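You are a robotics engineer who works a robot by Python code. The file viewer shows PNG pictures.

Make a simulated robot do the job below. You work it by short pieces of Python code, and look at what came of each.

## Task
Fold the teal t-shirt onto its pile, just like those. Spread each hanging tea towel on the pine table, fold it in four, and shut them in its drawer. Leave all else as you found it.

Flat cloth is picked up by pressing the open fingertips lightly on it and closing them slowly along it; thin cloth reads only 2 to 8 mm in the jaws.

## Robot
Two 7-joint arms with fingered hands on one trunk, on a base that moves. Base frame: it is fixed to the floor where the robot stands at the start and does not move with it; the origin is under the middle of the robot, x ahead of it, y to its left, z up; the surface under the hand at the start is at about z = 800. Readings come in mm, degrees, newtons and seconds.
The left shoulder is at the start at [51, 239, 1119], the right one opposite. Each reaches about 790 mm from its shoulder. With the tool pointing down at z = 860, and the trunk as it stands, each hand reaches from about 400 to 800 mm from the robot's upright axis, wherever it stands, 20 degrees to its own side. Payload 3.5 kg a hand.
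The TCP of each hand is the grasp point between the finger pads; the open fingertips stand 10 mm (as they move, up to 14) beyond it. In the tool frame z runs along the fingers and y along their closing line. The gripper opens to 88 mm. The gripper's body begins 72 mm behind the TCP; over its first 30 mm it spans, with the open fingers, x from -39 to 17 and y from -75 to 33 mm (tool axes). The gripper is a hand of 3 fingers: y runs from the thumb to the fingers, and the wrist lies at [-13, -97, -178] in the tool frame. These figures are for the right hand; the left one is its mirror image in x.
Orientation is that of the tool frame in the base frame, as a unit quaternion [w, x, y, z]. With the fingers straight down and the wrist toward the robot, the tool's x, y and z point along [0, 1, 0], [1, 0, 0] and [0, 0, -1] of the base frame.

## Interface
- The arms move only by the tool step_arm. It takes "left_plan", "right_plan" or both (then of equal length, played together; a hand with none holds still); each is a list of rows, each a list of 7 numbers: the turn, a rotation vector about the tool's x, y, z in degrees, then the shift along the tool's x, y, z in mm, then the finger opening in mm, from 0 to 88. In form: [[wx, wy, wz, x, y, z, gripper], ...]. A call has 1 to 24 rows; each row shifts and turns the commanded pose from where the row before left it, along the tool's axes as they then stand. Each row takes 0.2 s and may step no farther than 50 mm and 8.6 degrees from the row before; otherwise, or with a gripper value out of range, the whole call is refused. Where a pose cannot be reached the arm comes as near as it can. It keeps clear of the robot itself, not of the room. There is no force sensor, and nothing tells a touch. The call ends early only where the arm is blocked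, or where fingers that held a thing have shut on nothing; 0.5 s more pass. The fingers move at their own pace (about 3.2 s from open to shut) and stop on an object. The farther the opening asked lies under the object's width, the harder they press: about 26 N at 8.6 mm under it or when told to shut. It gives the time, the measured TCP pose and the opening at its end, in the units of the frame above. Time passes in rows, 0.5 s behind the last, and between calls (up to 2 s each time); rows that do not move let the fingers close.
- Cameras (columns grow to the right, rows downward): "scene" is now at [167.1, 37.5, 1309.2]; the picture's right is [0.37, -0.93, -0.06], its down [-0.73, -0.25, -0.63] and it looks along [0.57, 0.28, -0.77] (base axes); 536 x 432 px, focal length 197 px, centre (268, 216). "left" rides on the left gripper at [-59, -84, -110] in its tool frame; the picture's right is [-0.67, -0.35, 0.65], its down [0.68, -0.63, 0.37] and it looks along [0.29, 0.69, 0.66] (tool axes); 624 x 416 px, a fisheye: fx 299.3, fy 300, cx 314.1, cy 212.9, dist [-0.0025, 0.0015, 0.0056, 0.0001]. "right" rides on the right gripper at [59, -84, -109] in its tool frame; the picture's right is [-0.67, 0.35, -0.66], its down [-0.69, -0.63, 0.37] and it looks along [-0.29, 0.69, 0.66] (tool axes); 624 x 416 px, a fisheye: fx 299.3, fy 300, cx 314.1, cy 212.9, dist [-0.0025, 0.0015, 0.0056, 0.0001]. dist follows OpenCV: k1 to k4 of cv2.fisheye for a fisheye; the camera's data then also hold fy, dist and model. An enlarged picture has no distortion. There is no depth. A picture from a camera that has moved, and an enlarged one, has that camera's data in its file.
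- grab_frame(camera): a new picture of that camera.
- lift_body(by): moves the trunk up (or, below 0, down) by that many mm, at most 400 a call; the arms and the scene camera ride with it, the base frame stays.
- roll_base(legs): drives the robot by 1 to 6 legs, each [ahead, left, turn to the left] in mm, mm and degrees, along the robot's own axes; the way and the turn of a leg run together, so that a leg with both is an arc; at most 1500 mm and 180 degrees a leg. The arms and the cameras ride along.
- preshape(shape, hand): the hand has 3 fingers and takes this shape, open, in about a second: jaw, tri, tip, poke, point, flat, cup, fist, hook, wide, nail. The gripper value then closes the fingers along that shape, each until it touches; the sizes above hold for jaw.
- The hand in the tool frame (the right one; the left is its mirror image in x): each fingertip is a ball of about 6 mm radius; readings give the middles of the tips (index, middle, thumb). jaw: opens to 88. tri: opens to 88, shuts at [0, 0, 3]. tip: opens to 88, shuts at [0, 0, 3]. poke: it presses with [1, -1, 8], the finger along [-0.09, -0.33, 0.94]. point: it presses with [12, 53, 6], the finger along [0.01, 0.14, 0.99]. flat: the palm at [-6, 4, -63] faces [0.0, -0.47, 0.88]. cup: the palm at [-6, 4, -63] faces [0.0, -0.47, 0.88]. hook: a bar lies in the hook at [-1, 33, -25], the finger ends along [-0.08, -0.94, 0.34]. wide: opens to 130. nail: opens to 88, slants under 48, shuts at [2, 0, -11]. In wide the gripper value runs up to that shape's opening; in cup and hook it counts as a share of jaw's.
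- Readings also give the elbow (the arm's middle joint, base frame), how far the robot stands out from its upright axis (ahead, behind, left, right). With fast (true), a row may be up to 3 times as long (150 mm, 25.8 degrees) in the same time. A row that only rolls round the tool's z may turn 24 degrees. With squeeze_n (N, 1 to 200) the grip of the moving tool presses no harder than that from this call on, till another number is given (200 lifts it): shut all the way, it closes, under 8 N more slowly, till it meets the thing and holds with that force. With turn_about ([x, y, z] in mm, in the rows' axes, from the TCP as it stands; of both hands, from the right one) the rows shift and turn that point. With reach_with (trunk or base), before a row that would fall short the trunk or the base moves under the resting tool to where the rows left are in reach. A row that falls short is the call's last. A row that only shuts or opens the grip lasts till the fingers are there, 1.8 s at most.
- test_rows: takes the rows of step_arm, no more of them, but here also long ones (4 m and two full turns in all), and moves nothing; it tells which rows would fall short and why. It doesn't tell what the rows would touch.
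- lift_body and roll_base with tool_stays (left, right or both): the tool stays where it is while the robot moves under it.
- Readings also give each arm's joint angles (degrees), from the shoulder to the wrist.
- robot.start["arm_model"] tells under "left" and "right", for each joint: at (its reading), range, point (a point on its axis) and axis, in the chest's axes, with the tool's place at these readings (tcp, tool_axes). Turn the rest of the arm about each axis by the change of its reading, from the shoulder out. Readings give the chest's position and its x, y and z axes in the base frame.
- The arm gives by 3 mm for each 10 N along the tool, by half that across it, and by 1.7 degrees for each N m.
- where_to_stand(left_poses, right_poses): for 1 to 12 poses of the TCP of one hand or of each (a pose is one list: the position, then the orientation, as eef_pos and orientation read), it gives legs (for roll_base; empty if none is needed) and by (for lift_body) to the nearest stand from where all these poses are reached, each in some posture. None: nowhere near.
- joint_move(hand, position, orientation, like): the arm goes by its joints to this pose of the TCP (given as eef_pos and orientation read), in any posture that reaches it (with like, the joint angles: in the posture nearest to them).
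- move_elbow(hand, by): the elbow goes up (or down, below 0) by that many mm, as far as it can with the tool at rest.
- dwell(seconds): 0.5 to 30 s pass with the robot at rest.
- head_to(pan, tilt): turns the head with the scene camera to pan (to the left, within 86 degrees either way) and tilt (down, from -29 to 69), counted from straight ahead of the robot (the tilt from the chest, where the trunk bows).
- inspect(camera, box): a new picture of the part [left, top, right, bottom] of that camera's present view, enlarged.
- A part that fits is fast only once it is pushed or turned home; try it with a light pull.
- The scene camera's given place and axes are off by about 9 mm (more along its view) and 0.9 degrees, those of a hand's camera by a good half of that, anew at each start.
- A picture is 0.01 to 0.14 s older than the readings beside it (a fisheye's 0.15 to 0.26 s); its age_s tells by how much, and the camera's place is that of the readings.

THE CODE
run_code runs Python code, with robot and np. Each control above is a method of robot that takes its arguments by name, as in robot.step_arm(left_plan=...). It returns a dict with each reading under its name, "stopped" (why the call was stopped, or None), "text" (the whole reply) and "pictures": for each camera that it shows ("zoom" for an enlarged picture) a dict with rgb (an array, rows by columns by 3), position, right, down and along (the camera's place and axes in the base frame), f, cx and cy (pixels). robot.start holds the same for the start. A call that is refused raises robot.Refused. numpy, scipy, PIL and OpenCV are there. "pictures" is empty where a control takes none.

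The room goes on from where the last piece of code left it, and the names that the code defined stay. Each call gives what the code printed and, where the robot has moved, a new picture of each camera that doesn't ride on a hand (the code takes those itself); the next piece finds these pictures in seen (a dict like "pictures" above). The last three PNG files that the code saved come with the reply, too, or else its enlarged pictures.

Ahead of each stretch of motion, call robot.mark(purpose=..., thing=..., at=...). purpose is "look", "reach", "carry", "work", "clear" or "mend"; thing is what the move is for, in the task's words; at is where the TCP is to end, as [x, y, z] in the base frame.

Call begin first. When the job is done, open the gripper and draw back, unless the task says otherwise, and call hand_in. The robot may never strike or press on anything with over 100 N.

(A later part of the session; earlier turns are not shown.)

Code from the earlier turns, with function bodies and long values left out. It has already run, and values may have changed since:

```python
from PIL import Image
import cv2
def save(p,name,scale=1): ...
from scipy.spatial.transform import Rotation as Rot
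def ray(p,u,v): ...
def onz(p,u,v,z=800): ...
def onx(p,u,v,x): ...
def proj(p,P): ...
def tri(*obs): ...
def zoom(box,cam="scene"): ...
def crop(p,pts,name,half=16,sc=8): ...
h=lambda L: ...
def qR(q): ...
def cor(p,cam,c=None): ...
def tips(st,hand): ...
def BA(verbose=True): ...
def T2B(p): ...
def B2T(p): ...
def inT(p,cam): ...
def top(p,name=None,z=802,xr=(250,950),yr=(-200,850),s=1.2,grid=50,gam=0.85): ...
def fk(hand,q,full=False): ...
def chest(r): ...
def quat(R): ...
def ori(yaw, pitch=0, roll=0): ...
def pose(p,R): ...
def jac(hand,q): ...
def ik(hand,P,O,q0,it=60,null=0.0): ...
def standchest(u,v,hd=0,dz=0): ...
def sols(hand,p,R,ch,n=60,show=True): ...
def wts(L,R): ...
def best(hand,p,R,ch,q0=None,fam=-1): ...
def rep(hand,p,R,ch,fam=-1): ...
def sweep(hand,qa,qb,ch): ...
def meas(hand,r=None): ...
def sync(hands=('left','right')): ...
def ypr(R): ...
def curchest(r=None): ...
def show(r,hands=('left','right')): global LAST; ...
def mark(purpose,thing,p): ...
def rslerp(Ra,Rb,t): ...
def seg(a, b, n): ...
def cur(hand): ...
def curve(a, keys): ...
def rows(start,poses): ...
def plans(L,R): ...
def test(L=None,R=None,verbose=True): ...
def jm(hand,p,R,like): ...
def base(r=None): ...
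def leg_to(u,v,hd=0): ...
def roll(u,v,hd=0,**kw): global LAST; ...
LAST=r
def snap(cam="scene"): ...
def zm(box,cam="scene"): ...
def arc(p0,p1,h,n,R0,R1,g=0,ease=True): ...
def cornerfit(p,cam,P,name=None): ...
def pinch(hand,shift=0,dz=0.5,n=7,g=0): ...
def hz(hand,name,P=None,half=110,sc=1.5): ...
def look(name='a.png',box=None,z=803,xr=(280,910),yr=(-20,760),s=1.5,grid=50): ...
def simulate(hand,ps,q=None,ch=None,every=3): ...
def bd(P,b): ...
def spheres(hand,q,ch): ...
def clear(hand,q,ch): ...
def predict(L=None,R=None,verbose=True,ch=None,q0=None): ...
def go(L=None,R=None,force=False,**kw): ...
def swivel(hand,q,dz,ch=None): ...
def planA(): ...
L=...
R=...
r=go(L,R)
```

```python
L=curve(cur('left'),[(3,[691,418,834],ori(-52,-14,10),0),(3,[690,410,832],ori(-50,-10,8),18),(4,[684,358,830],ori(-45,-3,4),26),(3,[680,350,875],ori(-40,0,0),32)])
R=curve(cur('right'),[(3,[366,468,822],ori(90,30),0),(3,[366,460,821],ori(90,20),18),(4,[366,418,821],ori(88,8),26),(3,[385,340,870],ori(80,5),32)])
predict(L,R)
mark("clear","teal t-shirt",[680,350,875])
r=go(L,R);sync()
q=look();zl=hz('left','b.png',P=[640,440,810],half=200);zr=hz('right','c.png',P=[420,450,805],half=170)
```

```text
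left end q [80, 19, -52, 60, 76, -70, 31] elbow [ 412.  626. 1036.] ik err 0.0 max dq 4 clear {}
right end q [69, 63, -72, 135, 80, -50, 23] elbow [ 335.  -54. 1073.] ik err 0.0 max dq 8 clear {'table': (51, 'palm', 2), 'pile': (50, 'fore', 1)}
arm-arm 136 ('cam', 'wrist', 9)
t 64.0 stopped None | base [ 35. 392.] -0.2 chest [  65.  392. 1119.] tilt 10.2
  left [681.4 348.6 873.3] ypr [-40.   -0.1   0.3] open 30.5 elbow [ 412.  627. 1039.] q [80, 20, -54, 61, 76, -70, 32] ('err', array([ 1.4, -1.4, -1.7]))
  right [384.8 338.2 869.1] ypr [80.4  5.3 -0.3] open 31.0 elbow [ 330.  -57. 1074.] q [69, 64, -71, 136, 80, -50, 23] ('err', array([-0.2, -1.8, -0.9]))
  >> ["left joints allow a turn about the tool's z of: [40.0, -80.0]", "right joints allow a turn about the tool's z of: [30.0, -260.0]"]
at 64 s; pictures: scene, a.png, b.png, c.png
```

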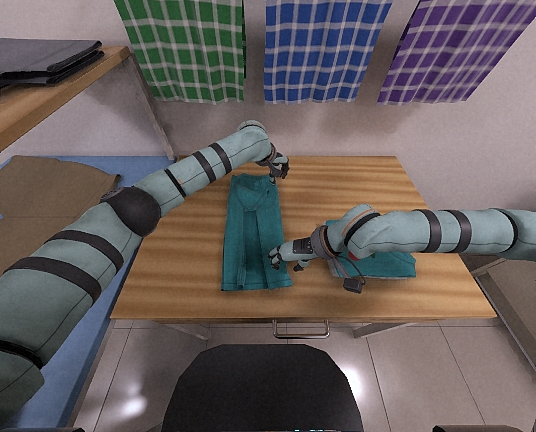

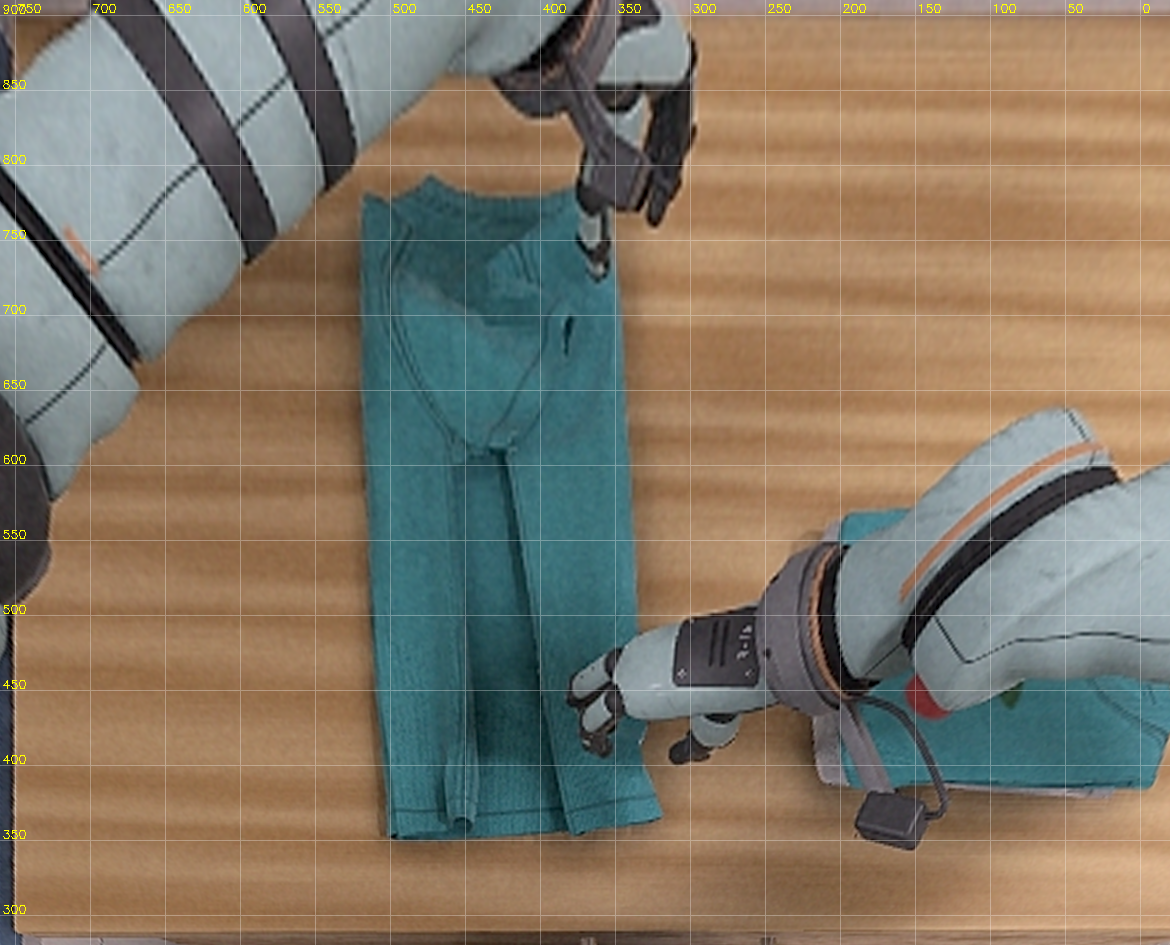

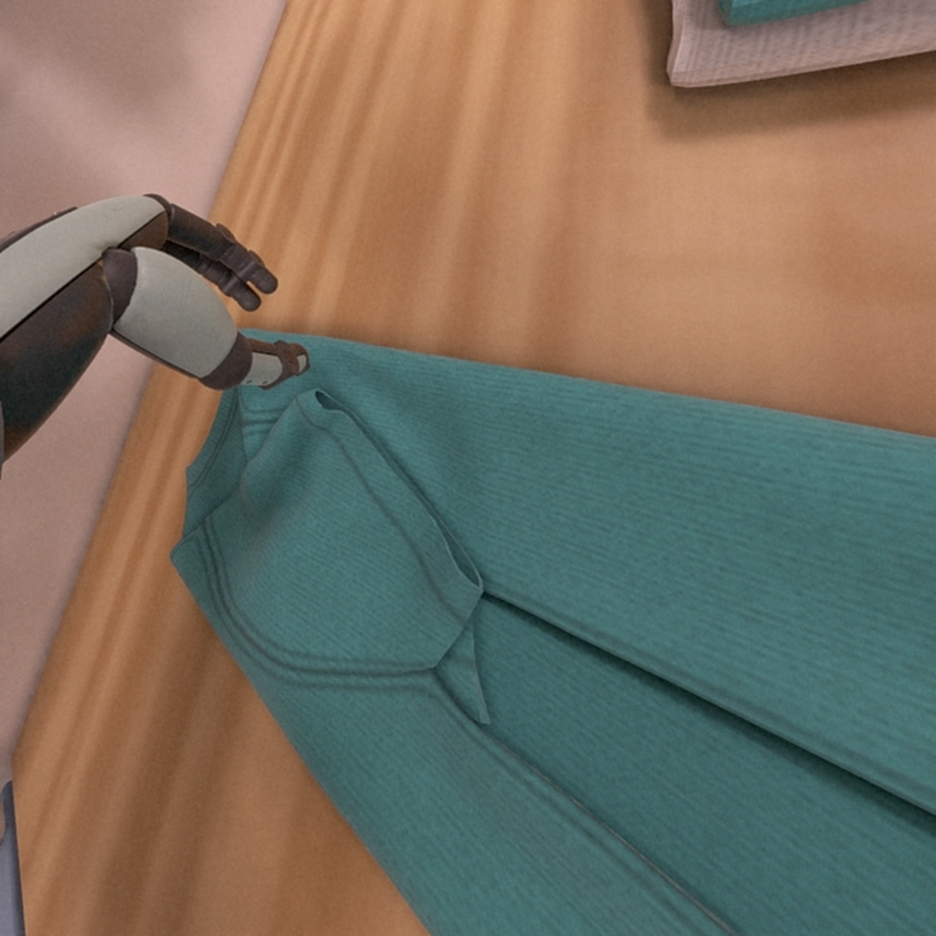

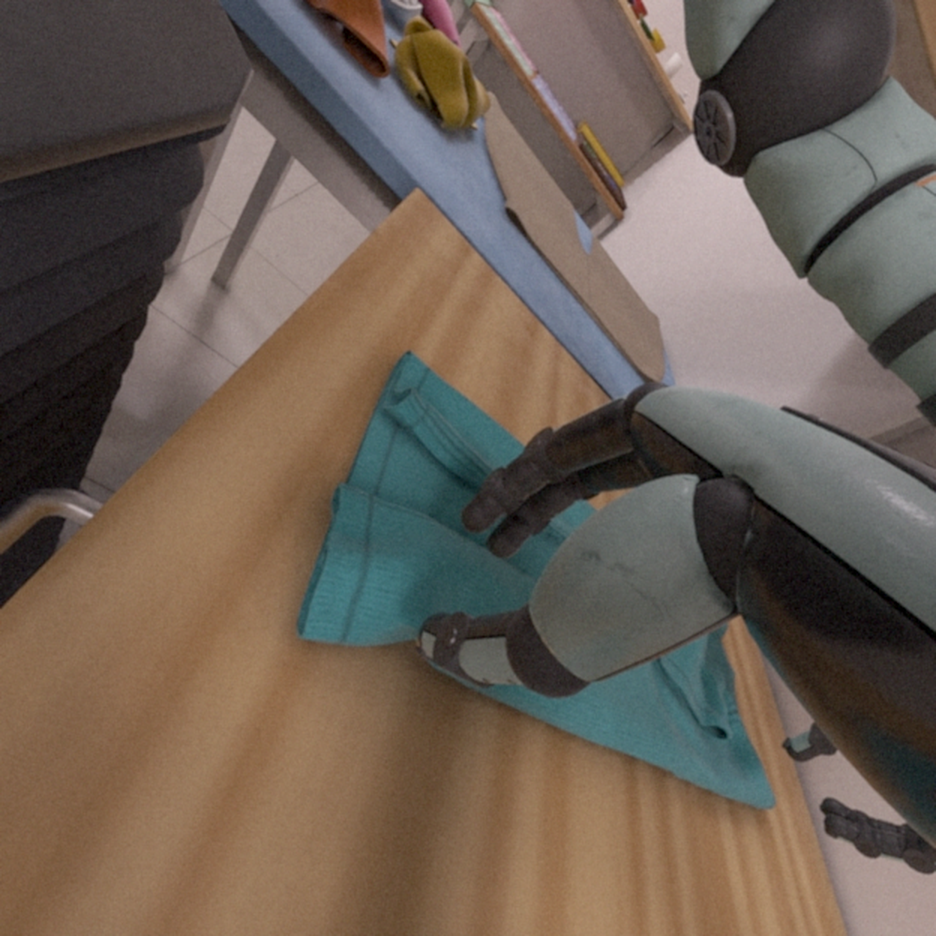

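```python
L=curve(cur('left'),[(5,[715,450,875],ori(-30),32),(6,[752,501,845],ori(-20),32)])
R=curve(cur('right'),[(5,[560,300,885],ori(50,0),32),(6,[762,372,845],ori(20),32)])
L2_=L+seg(L[-1],([752,501,809],ori(-20),32),3);R2_=R+seg(R[-1],([762,372,809],ori(20),32),3)
predict(L2_,R2_);test(L2_,R2_)
La=curve(L2_[-1],[(4,[715,505,885],ori(-22,3),0),(5,[620,502,958],ori(-25,10),0)]);Ra=curve(R2_[-1],[(4,[722,366,885],ori(22,3),0),(5,[620,362,962],ori(25,10),0)])
q0={h_:predict.Q[h_][-1] for h_ in ('left','right')}
predict(La,Ra,q0=q0);q0={h_:predict.Q[h_][-1] for h_ in ('left','right')}
Lb=curve(([525,500,958],ori(-25,10),0),[(4,[450,497,915],ori(-25,18),0),(4,[407,494,842],ori(-25,25),0),(6,[352,492,835],ori(-25,8),26)]);Rb_=curve(([525,360,962],ori(25,10),0),[(4,[447,356,915],ori(25,18),0),(4,[402,352,842],ori(25,25),0),(6,[348,350,835],ori(25,8),26)])
predict(Lb,Rb_,q0=q0,ch=standchest(-60,392))
```

```text
left end q [75, 25, -51, 45, 71, -58, 28] elbow [ 405.  663. 1021.] ik err 0.0 max dq 3 clear {'shelf': (55, 'upper', 7)}
right end q [89, 5, -68, 11, 89, -46, 17] elbow [ 405.  243. 1055.] ik err 3.3 max dq 30 clear {}
arm-arm 28 ('cam', 'cam', 10)
left rows 14 max step 26.0 max turn 2.0
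right rows 14 max step 40.8 max turn 6.2
right hand would fall short: row 14 (row 14: the arm is stretched; short by 12.0 mm and 0.0 degrees; the last pose is in reach with the trunk moved by -100.0 mm; with reach_with the robot looks for a place from which the rows are in reach)
left end q [68, 53, -46, 108, 72, -79, 63] elbow [ 358.  802. 1053.] ik err 0.0 max dq 8 clear {'shelf': (-2, 'upper', 8)}
right end q [92, 49, -74, 103, 70, -69, 80] elbow [ 401.   32. 1134.] ik err 0.1 max dq 20 clear {}
arm-arm 34 ('cam', 'cam', 0)
left end q [41, 51, -51, 136, 47, -90, 82] elbow [172. 828. 953.] ik err 0.0 max dq 8 clear {'shelf': (1, 'upper', 0), 'blue': (53, 'upper', 7)}
right end q [69, 48, -79, 132, 46, -91, 108] elbow [ 262.    3. 1028.] ik err 0.0 max dq 8 clear {}
arm-arm 71 ('cam', 'cam', 13)
at 64 s; pictures: scene
```

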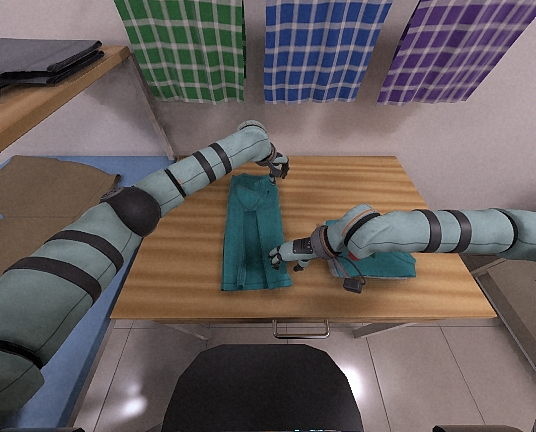

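```python
L=curve(cur('left'),[(5,[715,450,915],ori(-30),32),(6,[748,501,940],ori(-20),32)])
R=curve(cur('right'),[(5,[560,300,915],ori(50,0),32),(6,[750,372,940],ori(20),32)])
predict(L,R)
mark("reach","teal t-shirt",[762,372,810])
r=go(L,R)
def lift(by,**kw):
    global LAST
    r=robot.lift_body(by=by,**kw);LAST=r;sync();show(r);print(r['trunk travel left (down, up)']);return r
r=lift(-100)
q=look()
```

```text
left end q [83, 33, -49, 57, 80, -76, 39] elbow [ 416.  690. 1078.] ik err 0.0 max dq 3 clear {'shelf': (28, 'upper', 9)}
right end q [97, 24, -72, 45, 91, -64, 43] elbow [ 427.  163. 1122.] ik err 0.1 max dq 18 clear {}
arm-arm 28 ('cam', 'cam', 10)
t 66.9 stopped None | base [ 35. 392.] -0.2 chest [  65.  393. 1119.] tilt 10.3
  left [746.6 501.7 940.3] ypr [-19.8  -0.2  -0.1] open 30.5 elbow [ 413.  695. 1077.] q [83, 34, -48, 59, 80, -78, 40] ('err', array([-1.4,  0.7,  0.3]))
  right [751.3 371.6 938.2] ypr [19.7 -0.3  0.3] open 31.0 elbow [ 425.  162. 1122.] q [96, 24, -71, 45, 91, -65, 43] ('err', array([ 1.3, -0.4, -1.8]))
  >> ["left joints allow a turn about the tool's z of: [40.0, -70.0]", "right joints allow a turn about the tool's z of: [40.0, -30.0]"]
t 68.7 stopped None | base [ 35. 392.] -0.2 chest [ 111.  393. 1007.] tilt 19.3
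  left [745.3 502.1 843.3] ypr [-19.8   0.1  -0.1] open 30.5 elbow [446. 721. 929.] q [84, 39, -36, 78, 78, -93, 52] ('err', array([0., 0., 0.]))
  right [748.9 372.3 841.3] ypr [19.7 -0.1  0.2] open 31.0 elbow [465. 127. 950.] q [92, 29, -46, 69, 75, -89, 58] ('err', array([0., 0., 0.]))
[-98.0, 356.0]
at 69 s; pictures: scene, a.png
```

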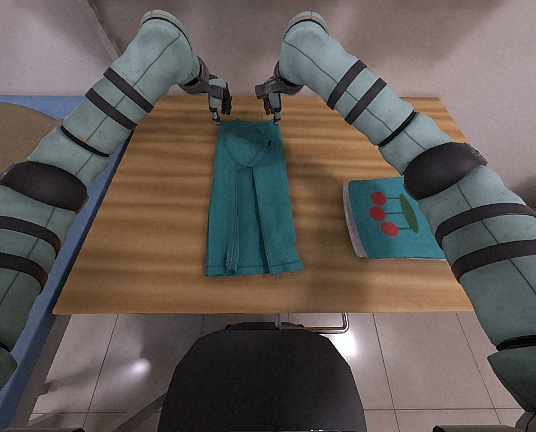

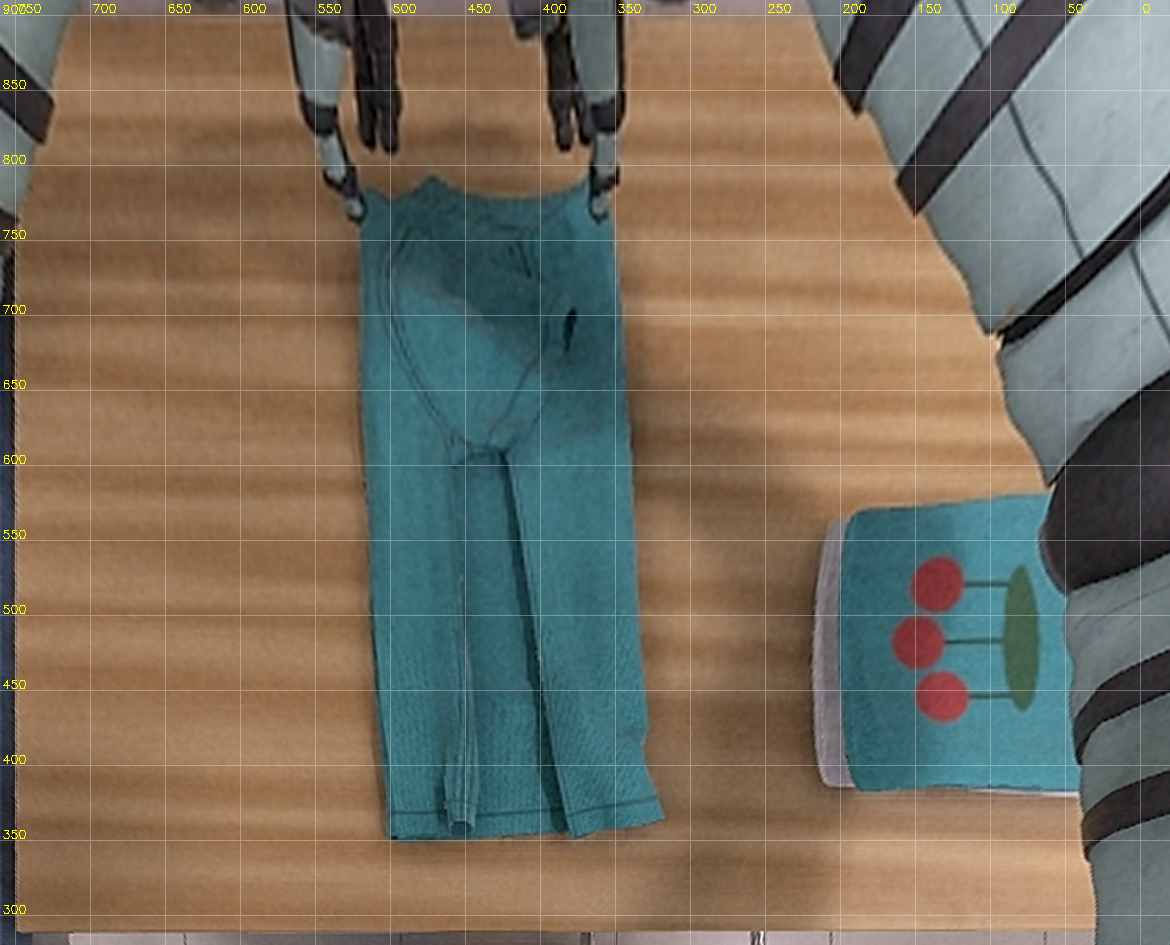

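```python
def standchest(u,v,hd=0,lf=0):
    x_=np.interp(lf,[-198,-100,0,110,256],[118,76,29,-22,-22]);z_=np.interp(lf,[-198,-100,0,110,256],[890,1007,1120,1235,1381]);t_=np.interp(lf,[-198,-100,0,110,256],[28.3,19.3,10.15,0,0])
    Rz=Rot.from_euler('z',hd,degrees=True).as_matrix()
    return np.array([u,v,0])+Rz@[x_,0,z_],Rz@Rot.from_euler('y',t_,degrees=True).as_matrix()
def endq(): return {h_:Q[-1] for h_,Q in predict.Q.items()}
L=seg(cur('left'),([752,502,809],ori(-20,1),32),4);R=seg(cur('right'),([763,371,809],ori(20,1),32),4)
predict(L,R);test(L,R);qa=endq()
La=curve(([738,507,809],ori(-20,1),0),[(4,[715,505,885],ori(-22,3),0),(4,[645,502,948],ori(-25,8),0)]);Ra=curve(([749,366,809],ori(20,1),0),[(4,[722,365,885],ori(22,3),0),(4,[645,362,952],ori(25,8),0)])
predict(La,Ra,q0=qa);qb=endq()
Lb=curve(([500,500,948],ori(-25,8),0),[(4,[438,497,900],ori(-25,18),0),(4,[407,494,842],ori(-25,25),0),(6,[352,492,835],ori(-25,8),26)]);Rb_=curve(([500,360,952],ori(25,8),0),[(4,[434,356,900],ori(25,18),0),(4,[402,352,842],ori(25,25),0),(6,[348,350,835],ori(25,8),26)])
predict(Lb,Rb_,q0=qb,ch=standchest(-110,392,0,-100))
```

```text
left end q [80, 37, -37, 76, 73, -87, 48] elbow [443. 718. 910.] ik err 0.0 max dq 2 clear {'table': (44, 'upper', 3), 'blue': (29, 'upper', 3)}
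right end q [90, 27, -47, 63, 70, -82, 52] elbow [465. 134. 935.] ik err 0.0 max dq 2 clear {'table': (69, 'upper', 3), 'pile': (32, 'upper', 3)}
arm-arm 29 ('cam', 'cam', 0)
left rows 4 max step 8.7 max turn 0.2
right rows 4 max step 8.8 max turn 0.3
every row is in reach
left end q [83, 53, -31, 109, 92, -104, 69] elbow [427. 782. 962.] ik err 0.0 max dq 6 clear {'table': (48, 'upper', 0), 'blue': (28, 'upper', 0)}
right end q [93, 43, -41, 103, 88, -105, 78] elbow [457.  59. 982.] ik err 0.0 max dq 8 clear {'pile': (34, 'upper', 0)}
arm-arm 44 ('cam', 'cam', 0)
left end q [49, 30, -18, 143, 85, -140, 88] elbow [199. 734. 779.] ik err 0.3 max dq 12 clear {'table': (25, 'upper', 12), 'blue': (-65, 'upper', 11)}
right end q [75, 46, -49, 140, 78, -119, 107] elbow [275.  19. 899.] ik err 0.0 max dq 8 clear {'table': (16, 'upper', 7), 'pile': (52, 'upper', 13)}
arm-arm 71 ('cam', 'cam', 13)
at 69 s; pictures: scene
```

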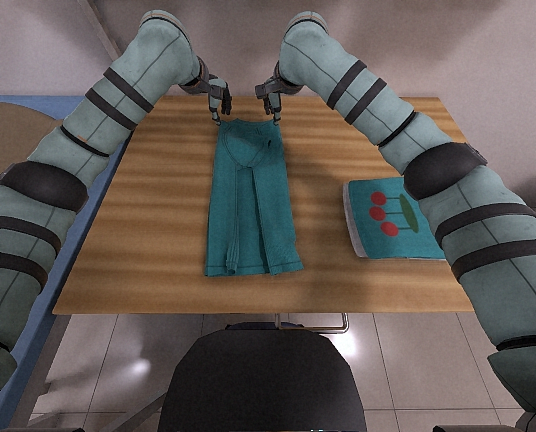

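```python
im=np.clip(zr['rgb'],0,255).astype(np.uint8).copy();im=cv2.resize(im,None,fx=1.5,fy=1.5)
for u in (-400,-200,0,100,200,300):
    uv=proj(zr,np.array([[u,775,797],[u,775,1134]],float))*1.5
    if np.isfinite(uv).all(): cv2.line(im,tuple(uv[0].astype(int)),tuple(uv[1].astype(int)),(255,255,0),1);cv2.putText(im,str(u),tuple(uv[0].astype(int)),0,.5,(255,0,0),1)
Image.fromarray(im).save('a.png')
for dl,dr in ((60,0),(80,30)):
    print('--',dl,dr)
    q0={'left':swivel('left',LAST['left_joint angles'],dl),'right':swivel('right',LAST['right_joint angles'],dr) if dr else LAST['right_joint angles']}
    predict(L,R,q0=q0);predict(La,Ra,q0=endq());predict(Lb,Rb_,q0=endq(),ch=standchest(-110,392,0,-100))
```

```text
-- 60 0
left end q [91, 47, -60, 76, 82, -72, 52] elbow [449. 740. 969.] ik err 0.0 max dq 2 clear {}
right end q [90, 27, -47, 63, 70, -82, 52] elbow [465. 134. 935.] ik err 0.0 max dq 2 clear {'table': (69, 'upper', 3), 'pile': (32, 'upper', 3)}
arm-arm 29 ('cam', 'cam', 0)
left end q [98, 65, -54, 109, 93, -83, 69] elbow [ 410.  810. 1040.] ik err 0.0 max dq 6 clear {'shelf': (28, 'fore', 7)}
right end q [93, 43, -41, 103, 88, -105, 78] elbow [457.  59. 982.] ik err 0.0 max dq 8 clear {'pile': (34, 'upper', 0)}
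arm-arm 44 ('cam', 'cam', 0)
left end q [52, 37, -22, 143, 83, -133, 89] elbow [208. 761. 802.] ik err 0.4 max dq 16 clear {'table': (17, 'upper', 13), 'shelf': (35, 'upper', 0), 'blue': (-65, 'upper', 13)}
right end q [75, 46, -49, 140, 78, -119, 107] elbow [275.  19. 899.] ik err 0.0 max dq 8 clear {'table': (16, 'upper', 7), 'pile': (52, 'upper', 13)}
arm-arm 71 ('cam', 'cam', 13)
-- 80 30
left end q [95, 49, -68, 77, 84, -67, 53] elbow [451. 742. 989.] ik err 0.0 max dq 2 clear {'shelf': (67, 'upper', 0)}
right end q [95, 31, -59, 64, 77, -75, 55] elbow [469. 124. 963.] ik err 0.0 max dq 2 clear {'pile': (60, 'upper', 3)}
arm-arm 29 ('cam', 'cam', 0)
left end q [104, 68, -62, 110, 93, -77, 68] elbow [ 404.  812. 1062.] ik err 0.0 max dq 6 clear {'shelf': (7, 'upper', 7)}
right end q [102, 50, -54, 104, 89, -93, 78] elbow [ 451.   41. 1029.] ik err 0.0 max dq 8 clear {'pile': (67, 'upper', 0)}
arm-arm 44 ('cam', 'cam', 0)
left end q [52, 37, -22, 143, 83, -132, 89] elbow [208. 763. 804.] ik err 0.5 max dq 18 clear {'table': (16, 'upper', 13), 'shelf': (12, 'upper', 0), 'blue': (-65, 'upper', 13)}
right end q [87, 53, -61, 140, 76, -106, 111] elbow [285.   5. 963.] ik err 0.0 max dq 8 clear {'table': (68, 'upper', 7)}
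arm-arm 71 ('cam', 'cam', 13)
at 69 s; pictures: a.png
```

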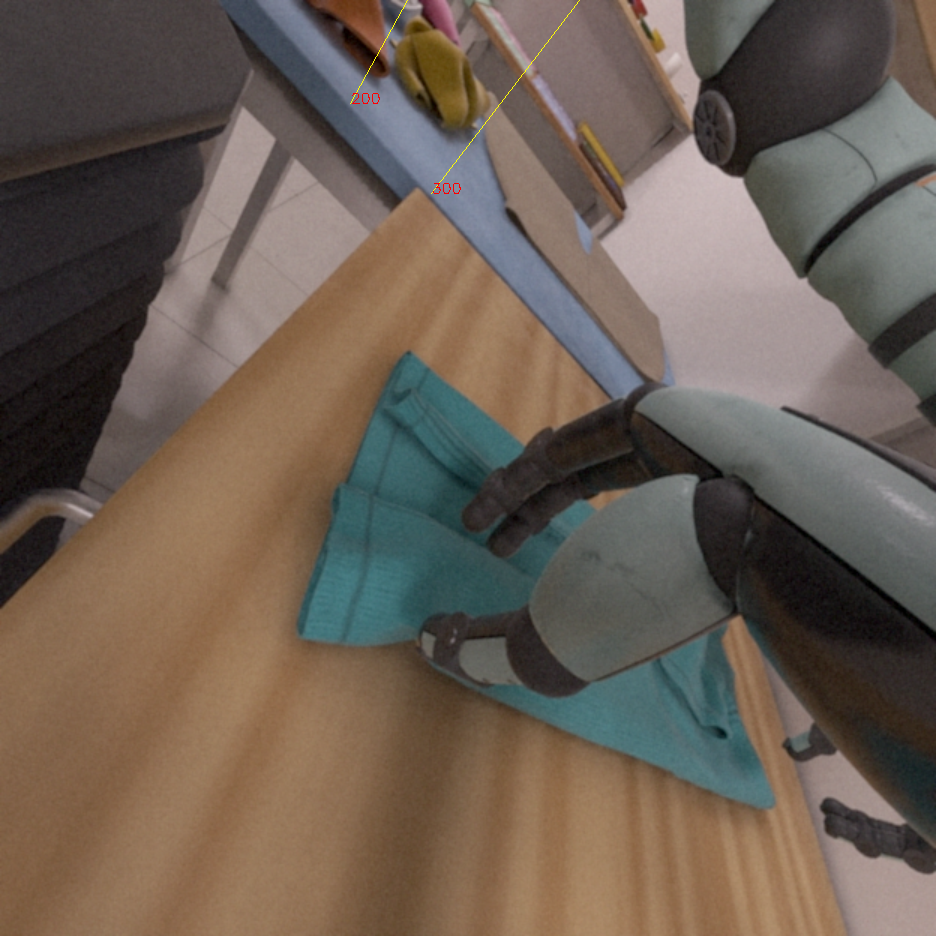

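```python
predict(L,R,False);qa=endq()
La=curve(([738,507,809],ori(-20,1),0),[(4,[712,505,875],ori(-22,5),0),(4,[660,502,930],ori(-25,12),0)]);Ra=curve(([749,366,809],ori(20,1),0),[(4,[718,365,875],ori(22,5),0),(4,[660,362,933],ori(25,12),0)])
predict(La,Ra,q0=qa);qb=endq()
for back in (190,220):
    print('--',back)
    Lb=curve(([660-back,497,930],ori(-25,12),0),[(3,[425,495,885],ori(-25,20),0),(3,[407,494,842],ori(-25,25),0),(6,[352,492,835],ori(-25,8),26),(4,[400,500,880],ori(-35,5),36),(8,[555,500,850],ori(-60,10),40)]);Rb_=curve(([660-back,357,933],ori(25,12),0),[(3,[421,354,885],ori(25,20),0),(3,[402,352,842],ori(25,25),0),(6,[348,350,835],ori(25,8),26),(4,[400,350,880],ori(20,5),36),(8,[555,355,850],ori(10,0),40)])
    predict(Lb,Rb_,q0=qb,ch=standchest(35-back,387,0,-100));print(np.round(predict.Q['left'][11]))
```

```text
left end q [79, 51, -30, 109, 83, -98, 65] elbow [421. 784. 940.] ik err 0.0 max dq 7 clear {'table': (45, 'upper', 0), 'blue': (24, 'upper', 0)}
right end q [89, 43, -41, 104, 79, -99, 74] elbow [453.  54. 961.] ik err 0.0 max dq 9 clear {'table': (67, 'upper', 0), 'pile': (30, 'upper', 0)}
arm-arm 44 ('cam', 'cam', 0)
-- 190
left end q [79, 36, -21, 66, 101, -89, -6] elbow [252. 712. 907.] ik err 0.0 max dq 11 clear {'table': (46, 'upper', 22), 'blue': (-42, 'upper', 5)}
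right end q [92, 28, -44, 71, 72, -97, 71] elbow [277. 122. 946.] ik err 0.0 max dq 9 clear {'table': (40, 'upper', 5)}
arm-arm 71 ('cam', 'cam', 11)
[  62.   54.  -33.  135.   77. -105.   83.]
-- 220
left end q [85, 33, -21, 53, 100, -87, -14] elbow [236. 687. 929.] ik err 0.0 max dq 13 clear {'table': (66, 'upper', 21), 'blue': (-43, 'upper', 5)}
right end q [95, 25, -44, 59, 70, -91, 62] elbow [250. 144. 959.] ik err 0.0 max dq 10 clear {'table': (61, 'upper', 8)}
arm-arm 71 ('cam', 'cam', 11)
[  63.   52.  -33.  128.   76. -102.   77.]
at 69 s; pictures: none, as the robot has not moved
```

```python
def stays(q,ch_a,ch_b,n=8):
    out={}
    for hd,qq in q.items():
        P,O=fk(hd,qq);Pw=ch_a[1]@P+ch_a[0];Ow=ch_a[1]@O;w=(1e9,)
        for t in np.arange(1,n+1)/n:
            c=ch_a[0]*(1-t)+ch_b[0]*t;C=rslerp(ch_a[1],ch_b[1],t);qq,e,pts=ik(hd,C.T@(Pw-c),C.T@Ow,qq,it=25);w=min(w,clear(hd,qq,(c,C)))
        out[hd]=qq;print('stays',hd,np.round(qq).astype(int).tolist(),round(e,1),w)
    return out
def second(back,pit=20):
    Lb=curve(([660-back,497,930],ori(-25,12),0),[(4,[432,495,890],ori(-25,pit-3),0),(3,[407,494,842],ori(-25,pit),0),(6,[352,492,835],ori(-25,5),26),(4,[400,500,880],ori(-35,3),36),(8,[555,500,850],ori(-60,10),40)]);Rb_=curve(([660-back,357,933],ori(25,12),0),[(4,[428,354,890],ori(25,pit-3),0),(3,[402,352,842],ori(25,pit),0),(6,[348,350,835],ori(25,5),26),(4,[400,350,880],ori(20,3),36),(8,[555,355,850],ori(10,0),40)])
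    return Lb,Rb_
print('A: elbow +60, back 200')
q0={'left':swivel('left',LAST['left_joint angles'],60)}
predict(L,R,False,q0=q0);predict(La,Ra,q0=endq());predict(*second(200),q0=endq(),ch=standchest(-165,387,0,-100))
print('B: trunk up, back 110')
qs=stays(qb,curchest(),standchest(35,392,0,0));predict(*second(110),q0=qs,ch=standchest(-75,387,0,0))
```

```text
A: elbow +60, back 200
left end q [94, 65, -54, 110, 84, -77, 67] elbow [ 408.  814. 1022.] ik err 0.0 max dq 8 clear {'shelf': (47, 'upper', 7)}
right end q [89, 43, -41, 104, 79, -99, 74] elbow [453.  54. 961.] ik err 0.0 max dq 9 clear {'table': (67, 'upper', 0), 'pile': (30, 'upper', 0)}
arm-arm 44 ('cam', 'cam', 0)
left end q [88, 45, -45, 63, 115, -72, -13] elbow [247. 736. 959.] ik err 0.0 max dq 11 clear {'shelf': (52, 'upper', 0)}
right end q [93, 28, -45, 67, 72, -95, 68] elbow [268. 127. 952.] ik err 0.0 max dq 9 clear {'table': (48, 'upper', 6)}
arm-arm 66 ('cam', 'cam', 12)
B: trunk up, back 110
stays left [60, 42, -36, 97, 65, -78, 50] 0.0 (36, 'upper', 'shelf')
stays right [71, 35, -48, 92, 61, -78, 62] 0.0 (64, 'upper', 'pile')
left end q [58, 36, -31, 73, 97, -70, -15] elbow [246. 740. 974.] ik err 0.0 max dq 11 clear {'shelf': (36, 'upper', 16), 'blue': (27, 'upper', 6)}
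right end q [68, 24, -47, 78, 58, -89, 72] elbow [280. 107. 990.] ik err 0.0 max dq 11 clear {}
arm-arm 66 ('cam', 'cam', 12)
at 69 s; pictures: none, as the robot has not moved
```

```python
r=robot.move_elbow(hand="left",by=60);show(r);sync()
L=seg(cur('left'),([752,502,809.5],ori(-20,1),32),4);R=seg(cur('right'),([763,371,809.5],ori(20,1),32),4)
go(L,R)
r=go(pinch('left',-14,dz=0,n=7),pinch('right',-14,dz=0,n=7));print(r['left_fingertips'],r['right_fingertips'])
hz('left','a.png',half=100);hz('right','b.png',half=100)
```

```text
t 69.5 stopped None | base [ 35. 392.] -0.2 chest [ 112.  393. 1006.] tilt 19.4
  left [746.6 501.9 840.2] ypr [-19.7  -0.1  -0.1] open 30.5 elbow [449. 743. 983.] q [93, 48, -58, 79, 86, -79, 54] ('err', array([ 1.3, -0.2, -3.1]))
  right [750.3 371.8 838.4] ypr [19.8 -0.3  0.2] open 31.0 elbow [465. 128. 949.] q [92, 29, -46, 69, 75, -89, 58] ('err', array([ 1.5, -0.5, -2.9]))
t 70.8 stopped None | base [ 35. 392.] -0.2 chest [ 110.  393. 1007.] tilt 19.3
  left [750.7 502.1 813.1] ypr [-19.8   0.8   0.1] open 31.2 elbow [447. 741. 967.] q [90, 46, -58, 77, 81, -74, 53] ('err', array([-1.3,  0.1,  3.6]))
  right [761.5 371.1 812.9] ypr [19.9  1.1  0. ] open 32.4 elbow [462. 132. 937.] q [90, 28, -46, 65, 71, -83, 54] ('err', array([-1.5,  0.1,  3.4]))
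  >> ["left joints allow a turn about the tool's z of: [60.0, -100.0]", "right joints allow a turn about the tool's z of: [70.0, -50.0]"]
t 72.9 stopped None | base [ 35. 392.] -0.2 chest [ 111.  393. 1006.] tilt 19.4
  left [738.3 507.  811.4] ypr [-19.8   0.9   0. ] open 5.5 elbow [441. 753. 966.] q [89, 49, -58, 82, 81, -75, 56] ('err', array([-0.6,  0.2,  1.9]))
  right [749.5 366.2 810.5] ypr [19.9  1.2  0.1] open 7.7 elbow [459. 118. 930.] q [88, 30, -46, 71, 71, -85, 57] ('err', array([-0.3,  0. ,  1. ]))
  >> ["left joints allow a turn about the tool's z of: [70.0, -100.0]", "right joints allow a turn about the tool's z of: [80.0, -60.0]"]
[[-5.1, 9.3, 3.6], [9.5, 5.2, 2.1], [-3.1, -3.0, -0.4]] [[6.2, 9.2, 2.6], [-8.9, 8.0, 2.3], [2.5, -3.0, -0.8]]
at 73 s; pictures: scene, a.png, b.png
```

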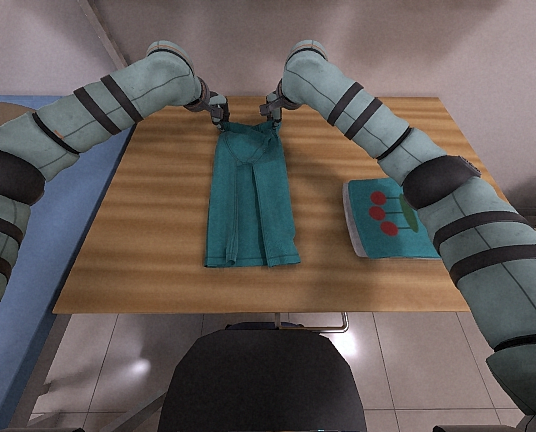

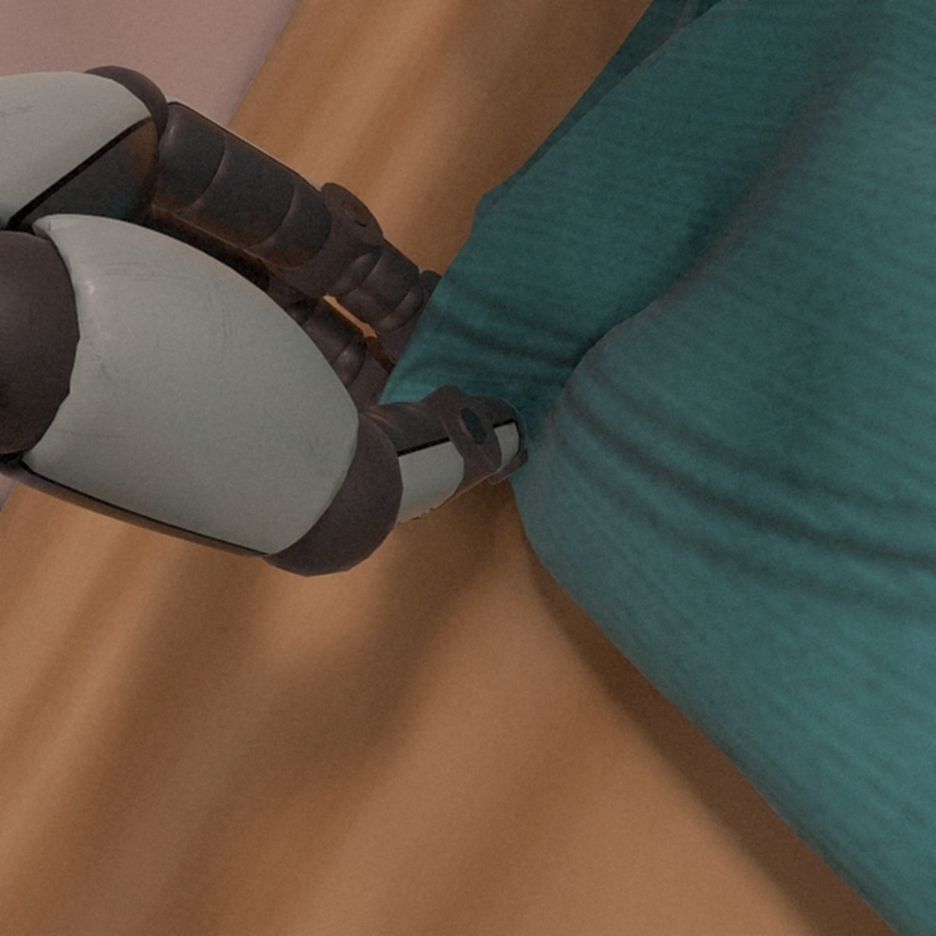

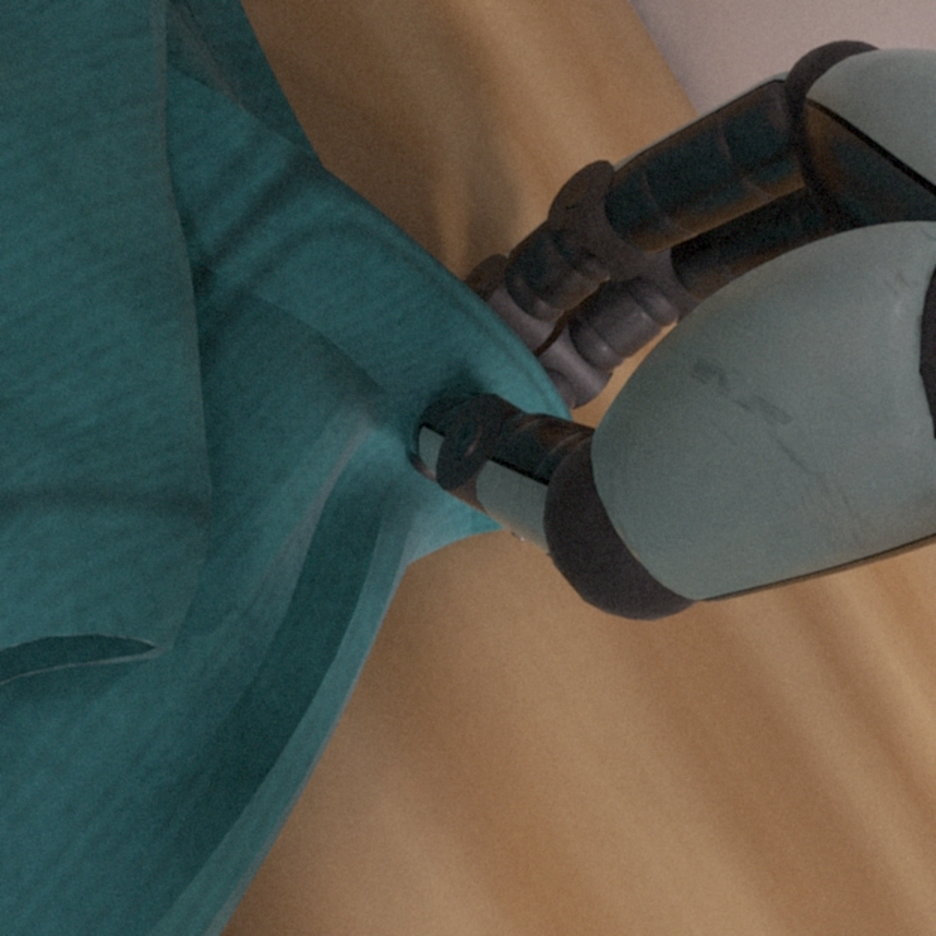

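```python
mark("work","teal t-shirt",[660,502,930])
La=curve(cur('left'),[(4,[714,505,875],ori(-22,5),0),(4,[662,502,930],ori(-25,12),0)]);Ra=curve(cur('right'),[(4,[720,365,875],ori(22,5),0),(4,[662,362,933],ori(25,12),0)])
r=go(La,Ra)
q=look();save(zm([150,40,350,300]),'b.png',1.6)
```

```text
t 75.3 stopped None | base [ 35. 392.] -0.2 chest [ 113.  393. 1005.] tilt 19.5
  left [662.5 502.8 929.6] ypr [-24.8  12.   -0.1] open 1.2 elbow [ 408.  814. 1018.] q [93, 64, -52, 110, 85, -79, 68] ('err', array([ 0.5,  0.8, -0.4]))
  right [661.8 362.6 932. ] ypr [24.7 12.1 -0. ] open 2.4 elbow [451.  55. 962.] q [89, 43, -41, 104, 79, -99, 75] ('err', array([-0.2,  0.6, -1. ]))
  >> ["left joints allow a turn about the tool's z of: [120.0, -80.0]", "right joints allow a turn about the tool's z of: [70.0, -130.0]"]
at 76 s; pictures: scene, a.png, b.png
```

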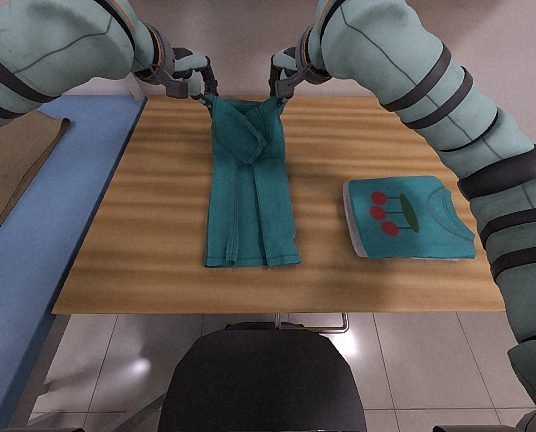

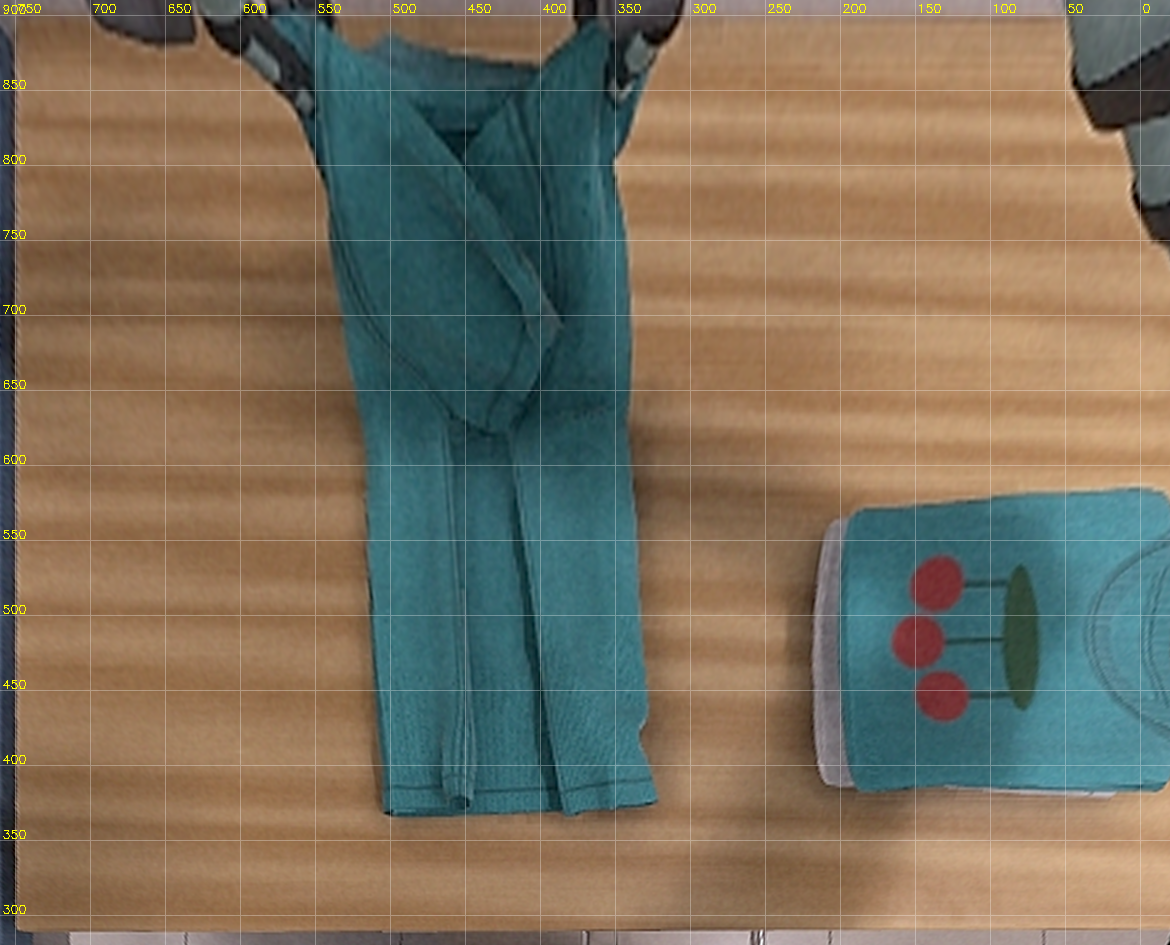

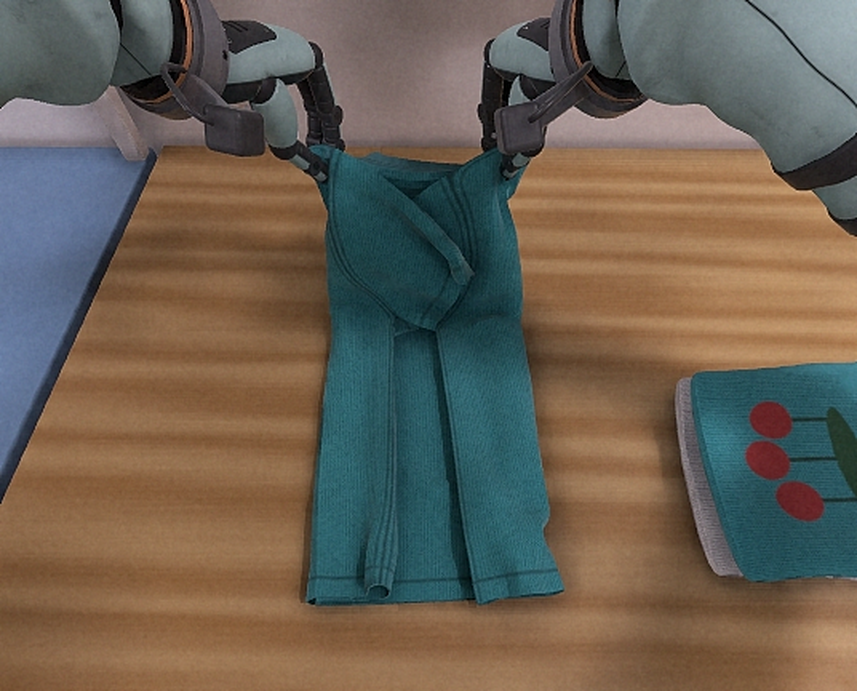

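```python
mark("work","teal t-shirt",[425,494,842])
r=roll(-150,386,-0.2)
q=look()
Lb=curve(cur('left'),[(3,[445,495,890],ori(-25,17),0),(3,[425,494,845],ori(-25,20),0)]);Rb_=curve(cur('right'),[(3,[442,354,890],ori(25,17),0),(3,[422,352,845],ori(25,20),0)])
r=go(Lb,Rb_)
q=look('b.png');hz('left','c.png',P=[450,450,815],half=180)
```

```text
t 77.6 stopped None | base [-147.  389.] 0.0 chest [ -74.  386. 1006.] tilt 19.4
  left [475.3 495.  931. ] ypr [-25.   12.1   0. ] open 1.2 elbow [ 223.  807. 1018.] q [93, 64, -52, 110, 85, -79, 68] ('err', array([0., 0., 0.]))
  right [475.1 354.7 933.5] ypr [25.1 12.1 -0.2] open 1.7 elbow [264.  47. 962.] q [89, 43, -41, 104, 79, -99, 74] ('err', array([0., 0., 0.]))
t 80.2 stopped None | base [-147.  389.] 0.0 chest [ -74.  386. 1006.] tilt 19.4
  left [426.1 493.6 844.4] ypr [-24.9  19.9  -0.4] open 1.2 elbow [190. 838. 957.] q [75, 67, -52, 127, 56, -72, 81] ('err', array([ 1.1, -0.4, -0.6]))
  right [424.2 351.1 844.4] ypr [25.  19.9  0.1] open 1.7 elbow [224.  12. 885.] q [72, 45, -44, 123, 56, -92, 81] ('err', array([ 2.2, -0.9, -0.6]))
  >> ["left joints allow a turn about the tool's z of: [290.0, -60.0]", "right joints allow a turn about the tool's z of: [80.0, -290.0]"]
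at 81 s; pictures: scene, a.png, b.png, c.png
```

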